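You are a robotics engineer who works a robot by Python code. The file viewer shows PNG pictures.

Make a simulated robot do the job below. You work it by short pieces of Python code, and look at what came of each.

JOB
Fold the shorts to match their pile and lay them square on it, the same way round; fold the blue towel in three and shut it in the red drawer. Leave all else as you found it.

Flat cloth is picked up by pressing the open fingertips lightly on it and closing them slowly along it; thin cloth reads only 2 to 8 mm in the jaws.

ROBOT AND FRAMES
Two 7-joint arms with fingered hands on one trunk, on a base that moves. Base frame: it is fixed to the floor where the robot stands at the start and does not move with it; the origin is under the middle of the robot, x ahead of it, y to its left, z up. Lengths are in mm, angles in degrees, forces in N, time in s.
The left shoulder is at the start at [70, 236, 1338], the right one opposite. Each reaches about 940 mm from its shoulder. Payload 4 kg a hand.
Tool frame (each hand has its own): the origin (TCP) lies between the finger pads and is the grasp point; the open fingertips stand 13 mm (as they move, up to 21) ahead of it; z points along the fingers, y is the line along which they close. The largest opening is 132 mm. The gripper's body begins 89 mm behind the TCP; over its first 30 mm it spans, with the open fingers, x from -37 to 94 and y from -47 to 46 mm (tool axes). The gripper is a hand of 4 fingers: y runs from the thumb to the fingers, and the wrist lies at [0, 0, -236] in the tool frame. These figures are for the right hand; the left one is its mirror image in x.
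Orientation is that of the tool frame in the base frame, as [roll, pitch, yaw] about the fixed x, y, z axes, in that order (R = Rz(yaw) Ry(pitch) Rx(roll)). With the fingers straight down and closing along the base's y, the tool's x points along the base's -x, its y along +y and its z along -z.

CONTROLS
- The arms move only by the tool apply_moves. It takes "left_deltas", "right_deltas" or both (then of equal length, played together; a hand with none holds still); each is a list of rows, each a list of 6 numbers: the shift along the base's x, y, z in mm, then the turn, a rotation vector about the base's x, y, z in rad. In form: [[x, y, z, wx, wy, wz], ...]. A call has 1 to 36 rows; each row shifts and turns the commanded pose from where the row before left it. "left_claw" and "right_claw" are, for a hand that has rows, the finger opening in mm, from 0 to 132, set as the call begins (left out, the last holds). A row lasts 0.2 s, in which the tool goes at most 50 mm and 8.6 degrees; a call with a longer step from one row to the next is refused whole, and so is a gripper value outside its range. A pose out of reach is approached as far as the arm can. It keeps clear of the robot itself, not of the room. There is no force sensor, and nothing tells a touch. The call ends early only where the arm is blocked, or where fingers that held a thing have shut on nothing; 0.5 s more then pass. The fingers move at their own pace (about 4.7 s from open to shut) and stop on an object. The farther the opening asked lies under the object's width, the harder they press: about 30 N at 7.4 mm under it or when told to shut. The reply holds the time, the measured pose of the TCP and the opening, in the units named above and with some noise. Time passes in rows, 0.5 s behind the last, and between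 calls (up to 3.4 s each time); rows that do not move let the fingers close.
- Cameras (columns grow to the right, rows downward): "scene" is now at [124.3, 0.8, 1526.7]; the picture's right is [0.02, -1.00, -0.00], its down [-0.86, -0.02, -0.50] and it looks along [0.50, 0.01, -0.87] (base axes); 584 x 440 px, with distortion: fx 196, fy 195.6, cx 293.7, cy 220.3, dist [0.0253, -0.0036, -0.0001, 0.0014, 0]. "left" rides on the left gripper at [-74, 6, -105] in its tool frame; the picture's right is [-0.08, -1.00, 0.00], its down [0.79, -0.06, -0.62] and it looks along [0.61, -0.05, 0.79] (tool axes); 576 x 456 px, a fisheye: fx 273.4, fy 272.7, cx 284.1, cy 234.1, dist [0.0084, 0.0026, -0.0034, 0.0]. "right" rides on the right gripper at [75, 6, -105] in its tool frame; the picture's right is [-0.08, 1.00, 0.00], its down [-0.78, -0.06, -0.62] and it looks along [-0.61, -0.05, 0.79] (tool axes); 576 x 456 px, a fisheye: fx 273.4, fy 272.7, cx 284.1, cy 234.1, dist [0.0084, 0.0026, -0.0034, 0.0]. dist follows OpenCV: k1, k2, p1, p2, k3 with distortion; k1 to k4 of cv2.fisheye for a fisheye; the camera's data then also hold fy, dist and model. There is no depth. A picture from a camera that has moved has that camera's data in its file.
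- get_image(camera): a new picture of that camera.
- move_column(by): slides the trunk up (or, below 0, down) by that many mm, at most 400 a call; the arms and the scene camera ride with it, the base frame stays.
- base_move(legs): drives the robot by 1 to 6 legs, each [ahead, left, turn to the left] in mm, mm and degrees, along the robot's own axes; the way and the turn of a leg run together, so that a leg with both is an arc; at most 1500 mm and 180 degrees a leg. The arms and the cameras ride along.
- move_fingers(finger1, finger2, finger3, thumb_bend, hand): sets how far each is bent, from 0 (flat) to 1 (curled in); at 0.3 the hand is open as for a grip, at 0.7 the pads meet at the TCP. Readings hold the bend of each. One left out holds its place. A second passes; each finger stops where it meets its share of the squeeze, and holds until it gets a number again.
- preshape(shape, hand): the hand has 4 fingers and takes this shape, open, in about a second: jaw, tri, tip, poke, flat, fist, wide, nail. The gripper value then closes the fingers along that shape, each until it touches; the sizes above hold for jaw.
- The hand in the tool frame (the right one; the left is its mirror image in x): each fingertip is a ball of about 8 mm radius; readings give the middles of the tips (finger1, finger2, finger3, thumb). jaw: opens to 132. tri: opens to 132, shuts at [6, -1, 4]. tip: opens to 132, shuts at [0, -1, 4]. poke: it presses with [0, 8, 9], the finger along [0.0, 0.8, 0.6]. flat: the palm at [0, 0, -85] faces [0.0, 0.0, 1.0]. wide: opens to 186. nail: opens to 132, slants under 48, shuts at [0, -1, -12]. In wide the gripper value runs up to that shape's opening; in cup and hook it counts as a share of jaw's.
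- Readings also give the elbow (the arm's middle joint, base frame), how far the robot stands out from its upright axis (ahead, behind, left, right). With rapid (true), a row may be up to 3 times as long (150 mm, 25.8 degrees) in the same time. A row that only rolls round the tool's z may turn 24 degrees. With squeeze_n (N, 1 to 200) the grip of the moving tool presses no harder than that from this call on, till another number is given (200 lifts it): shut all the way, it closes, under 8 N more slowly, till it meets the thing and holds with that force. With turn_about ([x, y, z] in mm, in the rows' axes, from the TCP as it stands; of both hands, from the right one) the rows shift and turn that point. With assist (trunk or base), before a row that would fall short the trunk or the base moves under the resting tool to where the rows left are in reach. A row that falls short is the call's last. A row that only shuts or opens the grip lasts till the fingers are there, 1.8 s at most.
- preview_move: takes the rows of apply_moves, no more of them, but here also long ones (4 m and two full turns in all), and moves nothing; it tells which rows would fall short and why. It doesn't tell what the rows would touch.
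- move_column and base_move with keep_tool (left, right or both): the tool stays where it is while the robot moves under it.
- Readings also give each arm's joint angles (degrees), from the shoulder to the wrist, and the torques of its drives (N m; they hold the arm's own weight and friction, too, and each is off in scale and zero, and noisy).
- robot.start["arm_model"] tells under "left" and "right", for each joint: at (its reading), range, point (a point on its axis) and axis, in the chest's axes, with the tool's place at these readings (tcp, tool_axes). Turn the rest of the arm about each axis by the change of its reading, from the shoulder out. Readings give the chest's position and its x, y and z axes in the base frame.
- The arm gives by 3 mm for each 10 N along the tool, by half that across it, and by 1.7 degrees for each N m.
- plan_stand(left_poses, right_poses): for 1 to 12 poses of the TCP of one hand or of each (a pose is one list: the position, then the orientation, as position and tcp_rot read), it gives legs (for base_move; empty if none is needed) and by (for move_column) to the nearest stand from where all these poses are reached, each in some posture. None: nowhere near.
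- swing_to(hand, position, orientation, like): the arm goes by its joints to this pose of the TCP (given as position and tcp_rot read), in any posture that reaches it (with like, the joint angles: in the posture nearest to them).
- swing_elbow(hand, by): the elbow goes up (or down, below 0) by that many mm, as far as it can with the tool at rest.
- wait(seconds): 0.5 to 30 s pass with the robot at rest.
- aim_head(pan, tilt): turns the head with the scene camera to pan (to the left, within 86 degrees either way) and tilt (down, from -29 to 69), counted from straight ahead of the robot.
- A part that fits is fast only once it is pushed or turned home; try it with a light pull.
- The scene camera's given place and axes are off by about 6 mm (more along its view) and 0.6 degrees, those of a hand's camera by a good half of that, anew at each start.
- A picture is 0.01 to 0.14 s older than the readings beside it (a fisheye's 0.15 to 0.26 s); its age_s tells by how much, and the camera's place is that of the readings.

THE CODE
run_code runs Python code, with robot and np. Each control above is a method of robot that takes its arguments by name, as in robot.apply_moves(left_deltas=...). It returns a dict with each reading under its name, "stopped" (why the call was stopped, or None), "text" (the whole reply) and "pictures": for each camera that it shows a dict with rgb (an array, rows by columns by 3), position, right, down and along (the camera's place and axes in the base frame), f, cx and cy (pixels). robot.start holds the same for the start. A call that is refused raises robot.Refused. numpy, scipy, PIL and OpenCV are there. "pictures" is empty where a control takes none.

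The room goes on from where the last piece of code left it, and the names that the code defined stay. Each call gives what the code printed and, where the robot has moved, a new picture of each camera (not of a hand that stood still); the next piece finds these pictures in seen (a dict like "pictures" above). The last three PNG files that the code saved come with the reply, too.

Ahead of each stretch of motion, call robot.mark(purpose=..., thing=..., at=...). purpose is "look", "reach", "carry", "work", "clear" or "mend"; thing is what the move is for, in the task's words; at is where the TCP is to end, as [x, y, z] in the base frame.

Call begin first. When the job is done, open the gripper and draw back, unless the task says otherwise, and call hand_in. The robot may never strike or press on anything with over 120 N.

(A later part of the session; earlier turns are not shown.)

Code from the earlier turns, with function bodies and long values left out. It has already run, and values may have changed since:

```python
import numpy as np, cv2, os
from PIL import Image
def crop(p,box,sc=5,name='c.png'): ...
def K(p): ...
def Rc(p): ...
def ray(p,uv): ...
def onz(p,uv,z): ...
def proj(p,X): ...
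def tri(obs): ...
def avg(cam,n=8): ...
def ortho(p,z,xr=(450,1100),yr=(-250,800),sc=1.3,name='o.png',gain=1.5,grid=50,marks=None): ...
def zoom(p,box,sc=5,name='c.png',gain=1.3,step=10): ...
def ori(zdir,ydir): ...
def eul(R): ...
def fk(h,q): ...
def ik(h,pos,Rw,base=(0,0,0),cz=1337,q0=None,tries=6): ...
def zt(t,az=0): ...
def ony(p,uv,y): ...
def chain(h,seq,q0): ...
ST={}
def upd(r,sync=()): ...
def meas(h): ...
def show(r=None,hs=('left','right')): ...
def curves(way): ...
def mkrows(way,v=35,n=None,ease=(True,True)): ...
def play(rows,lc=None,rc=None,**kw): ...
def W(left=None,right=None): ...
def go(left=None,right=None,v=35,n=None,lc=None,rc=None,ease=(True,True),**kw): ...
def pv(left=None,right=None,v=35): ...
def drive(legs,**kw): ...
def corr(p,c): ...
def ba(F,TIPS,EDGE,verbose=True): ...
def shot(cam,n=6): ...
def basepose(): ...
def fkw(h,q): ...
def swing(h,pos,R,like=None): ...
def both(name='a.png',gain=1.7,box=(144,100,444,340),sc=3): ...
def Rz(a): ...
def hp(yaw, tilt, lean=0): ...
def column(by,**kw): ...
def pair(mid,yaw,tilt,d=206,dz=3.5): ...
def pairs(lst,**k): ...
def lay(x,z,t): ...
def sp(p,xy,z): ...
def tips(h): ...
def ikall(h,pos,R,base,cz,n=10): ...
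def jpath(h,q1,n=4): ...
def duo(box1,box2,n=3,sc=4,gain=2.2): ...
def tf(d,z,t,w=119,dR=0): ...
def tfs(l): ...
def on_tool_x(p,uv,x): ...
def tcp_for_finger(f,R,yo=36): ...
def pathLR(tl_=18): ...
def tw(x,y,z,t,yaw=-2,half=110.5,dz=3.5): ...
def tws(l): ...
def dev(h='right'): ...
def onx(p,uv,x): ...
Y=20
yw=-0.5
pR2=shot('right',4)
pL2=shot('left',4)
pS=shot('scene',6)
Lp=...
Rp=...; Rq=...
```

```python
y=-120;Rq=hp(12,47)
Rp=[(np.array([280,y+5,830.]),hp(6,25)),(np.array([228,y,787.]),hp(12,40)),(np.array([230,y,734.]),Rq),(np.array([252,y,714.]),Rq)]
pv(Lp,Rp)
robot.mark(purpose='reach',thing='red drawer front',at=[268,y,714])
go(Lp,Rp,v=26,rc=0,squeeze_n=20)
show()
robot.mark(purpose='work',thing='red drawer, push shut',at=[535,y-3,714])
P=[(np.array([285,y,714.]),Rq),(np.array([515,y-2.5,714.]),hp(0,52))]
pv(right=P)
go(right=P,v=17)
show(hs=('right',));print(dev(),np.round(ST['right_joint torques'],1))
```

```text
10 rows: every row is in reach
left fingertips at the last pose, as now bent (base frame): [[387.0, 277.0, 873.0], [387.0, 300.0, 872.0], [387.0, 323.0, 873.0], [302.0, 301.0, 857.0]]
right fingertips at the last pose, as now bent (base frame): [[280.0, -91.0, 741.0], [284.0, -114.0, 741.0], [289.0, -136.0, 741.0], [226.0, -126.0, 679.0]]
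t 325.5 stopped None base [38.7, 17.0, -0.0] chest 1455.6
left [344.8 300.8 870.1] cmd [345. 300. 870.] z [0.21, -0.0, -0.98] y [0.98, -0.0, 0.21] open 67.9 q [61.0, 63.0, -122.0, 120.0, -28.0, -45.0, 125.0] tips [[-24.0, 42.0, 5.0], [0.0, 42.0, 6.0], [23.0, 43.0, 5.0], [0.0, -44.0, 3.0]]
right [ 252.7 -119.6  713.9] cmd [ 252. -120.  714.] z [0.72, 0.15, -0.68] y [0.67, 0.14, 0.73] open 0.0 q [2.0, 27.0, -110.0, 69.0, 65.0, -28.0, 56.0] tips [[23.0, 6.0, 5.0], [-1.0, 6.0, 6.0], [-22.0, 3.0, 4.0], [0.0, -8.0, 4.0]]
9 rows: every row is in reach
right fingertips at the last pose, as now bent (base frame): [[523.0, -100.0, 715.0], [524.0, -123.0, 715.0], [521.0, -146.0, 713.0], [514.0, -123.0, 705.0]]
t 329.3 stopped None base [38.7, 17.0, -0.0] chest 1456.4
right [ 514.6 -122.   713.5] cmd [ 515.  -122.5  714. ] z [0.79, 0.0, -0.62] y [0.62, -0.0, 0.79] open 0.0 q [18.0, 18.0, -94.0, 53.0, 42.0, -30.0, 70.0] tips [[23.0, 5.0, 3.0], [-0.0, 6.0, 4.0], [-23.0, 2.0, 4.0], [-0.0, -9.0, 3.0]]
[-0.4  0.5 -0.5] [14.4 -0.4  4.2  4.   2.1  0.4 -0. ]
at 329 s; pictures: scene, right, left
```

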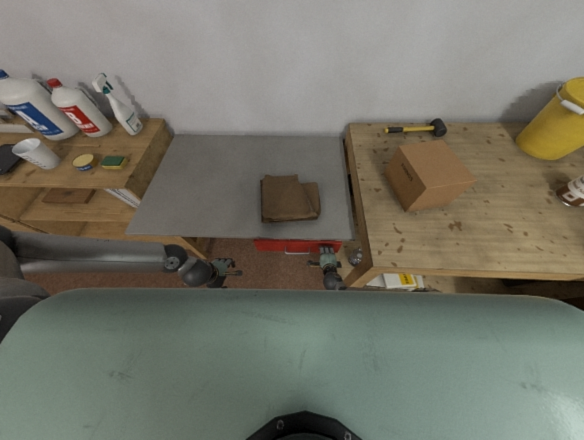

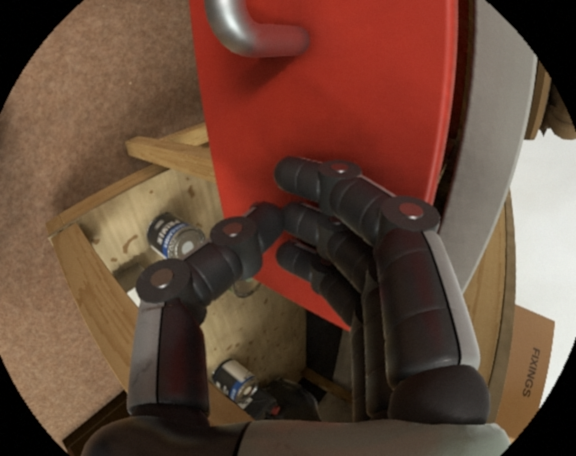

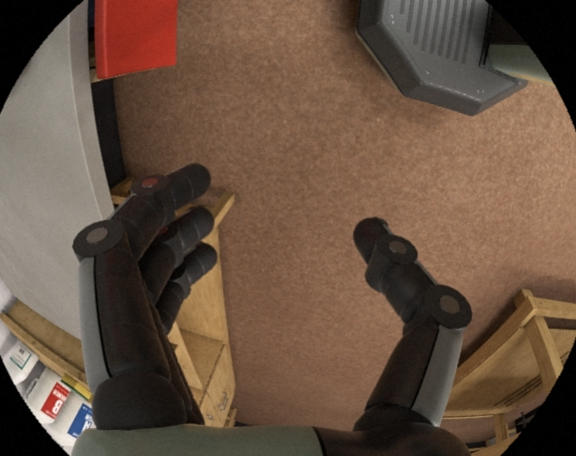

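```python
for x,n in ((536,5),(540,2),(544,2)):
    go(right=[(np.array([x,-122.7,714.]),None)],n=n)
    print(x,dev(),np.round(ST['right_joint torques'],1),np.round(ST['right_fingertips']).tolist())
    if dev()[0]<-2.5: break
```

```text
536 [-5.9  0.6  0. ] [23.5 -0.7  6.8  2.4  3.3  0.7 -0. ] [[23.0, 4.0, 4.0], [-0.0, 4.0, 4.0], [-23.0, 2.0, 4.0], [1.0, -9.0, 3.0]]
at 331 s; pictures: scene, right
```

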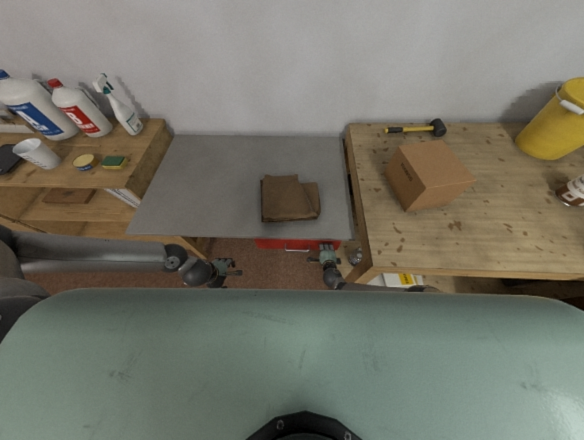

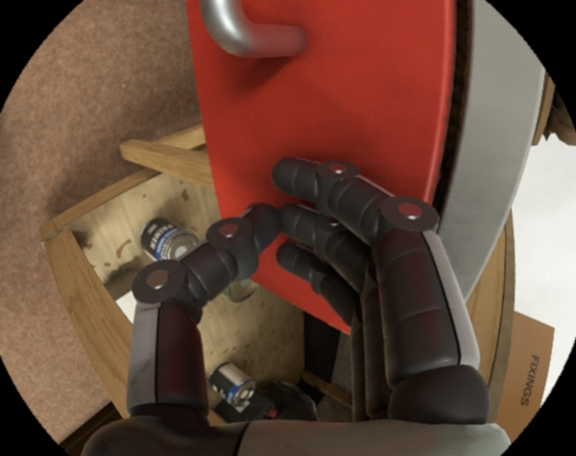

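```python
robot.mark(purpose='clear',thing='red drawer',at=[390,-150,810])
P=[(np.array([490,-124,722.]),hp(0,52)),(np.array([390,-150,810.]),hp(0,45))]
pv(right=P)
go(right=P,v=26,rc=70)
show()
pR=shot('right',4);pS=shot('scene',8);pL=shot('left',3)
zoom(pS,(235,160,365,270),sc=8,name='c.png',gain=1.5,step=10)
im=np.clip(pR['rgb']*1.5,0,255).astype(np.uint8);im=cv2.resize(im,None,fx=2,fy=2,interpolation=cv2.INTER_CUBIC)
for P_ in ([515.6,75.7,712],[514.4,-42.4,712.3],[547.9,-198.3,769],[550,-205.2,640.5],[549,0,798],[548,-150,798]):
    u=proj(pR,[P_])[0]*2+.5;cv2.circle(im,(int(u[0]),int(u[1])),4,(0,255,0),1)
Image.fromarray(im).save('a.png')
print(proj(pS,[[515.6,75.7,712],[514.4,-42.4,712.3]]))
```

```text
7 rows: every row is in reach
right fingertips at the last pose, as now bent (base frame): [[396.0, -127.0, 810.0], [395.0, -150.0, 810.0], [394.0, -173.0, 808.0], [385.0, -150.0, 801.0]]
t 333.1 stopped None base [38.7, 17.0, -0.0] chest 1456.4
left [344.8 300.6 869.7] cmd [345. 300. 870.] z [0.21, -0.0, -0.98] y [0.98, -0.0, 0.21] open 67.9 q [61.0, 62.0, -122.0, 120.0, -27.0, -45.0, 125.0] tips [[-24.0, 42.0, 5.0], [0.0, 42.0, 6.0], [23.0, 43.0, 5.0], [0.0, -44.0, 3.0]]
right [ 389.1 -150.   809.8] cmd [ 390. -150.  810.] z [0.71, 0.0, -0.71] y [0.71, 0.0, 0.71] open 70.9 q [14.0, 38.0, -102.0, 96.0, 61.0, -46.0, 50.0] tips [[23.0, 43.0, 5.0], [-0.0, 43.0, 5.0], [-23.0, 43.0, 5.0], [0.0, -46.0, 4.0]]
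[[285.2 249.9]
 [308.4 250.4]]
at 333 s; pictures: scene, right, c.png, a.png
```

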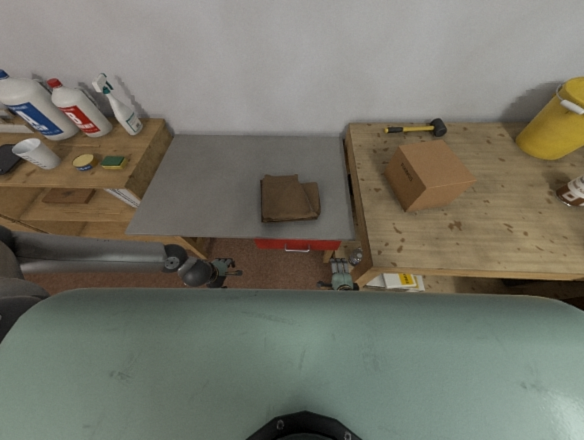

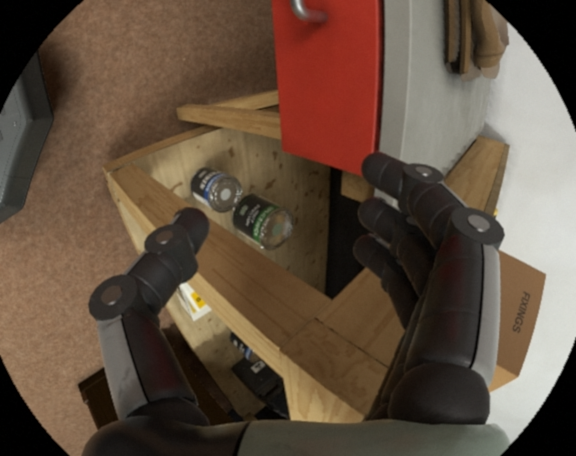

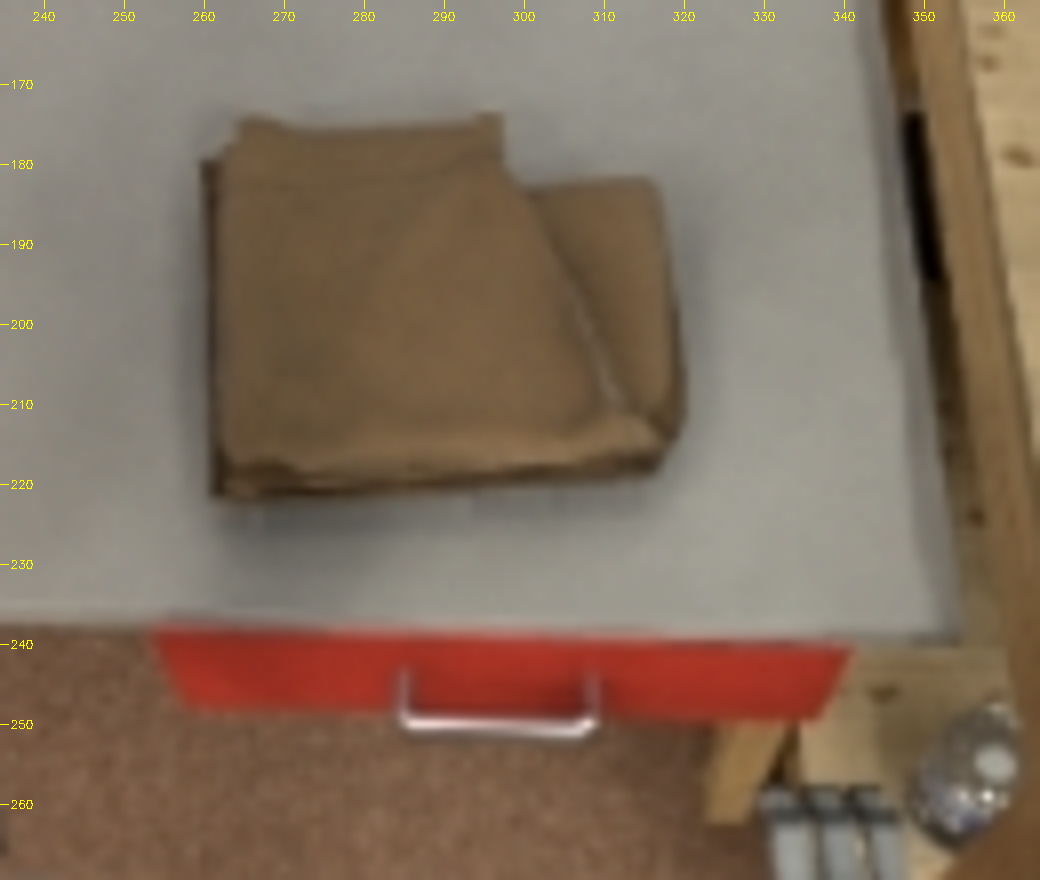

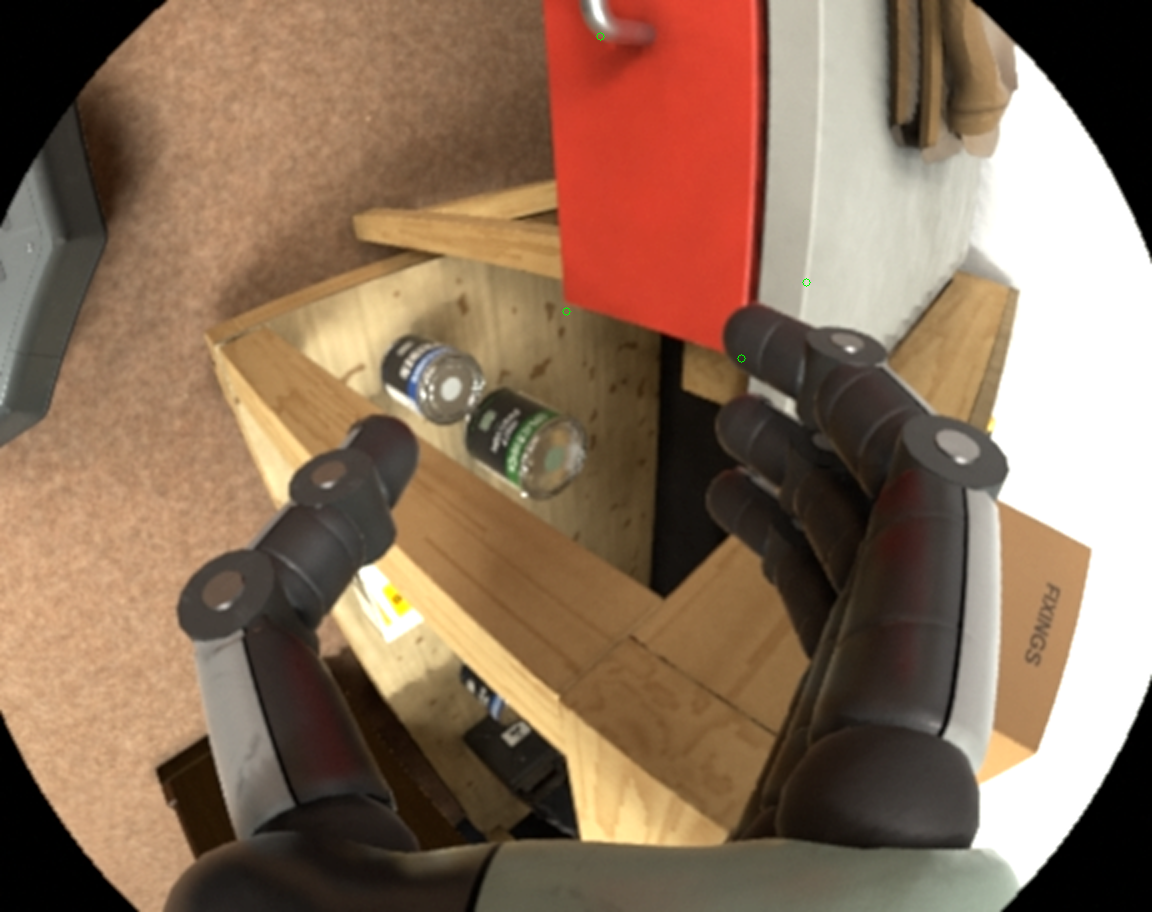

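Request:
hand_in()

```text
Handed in.
```

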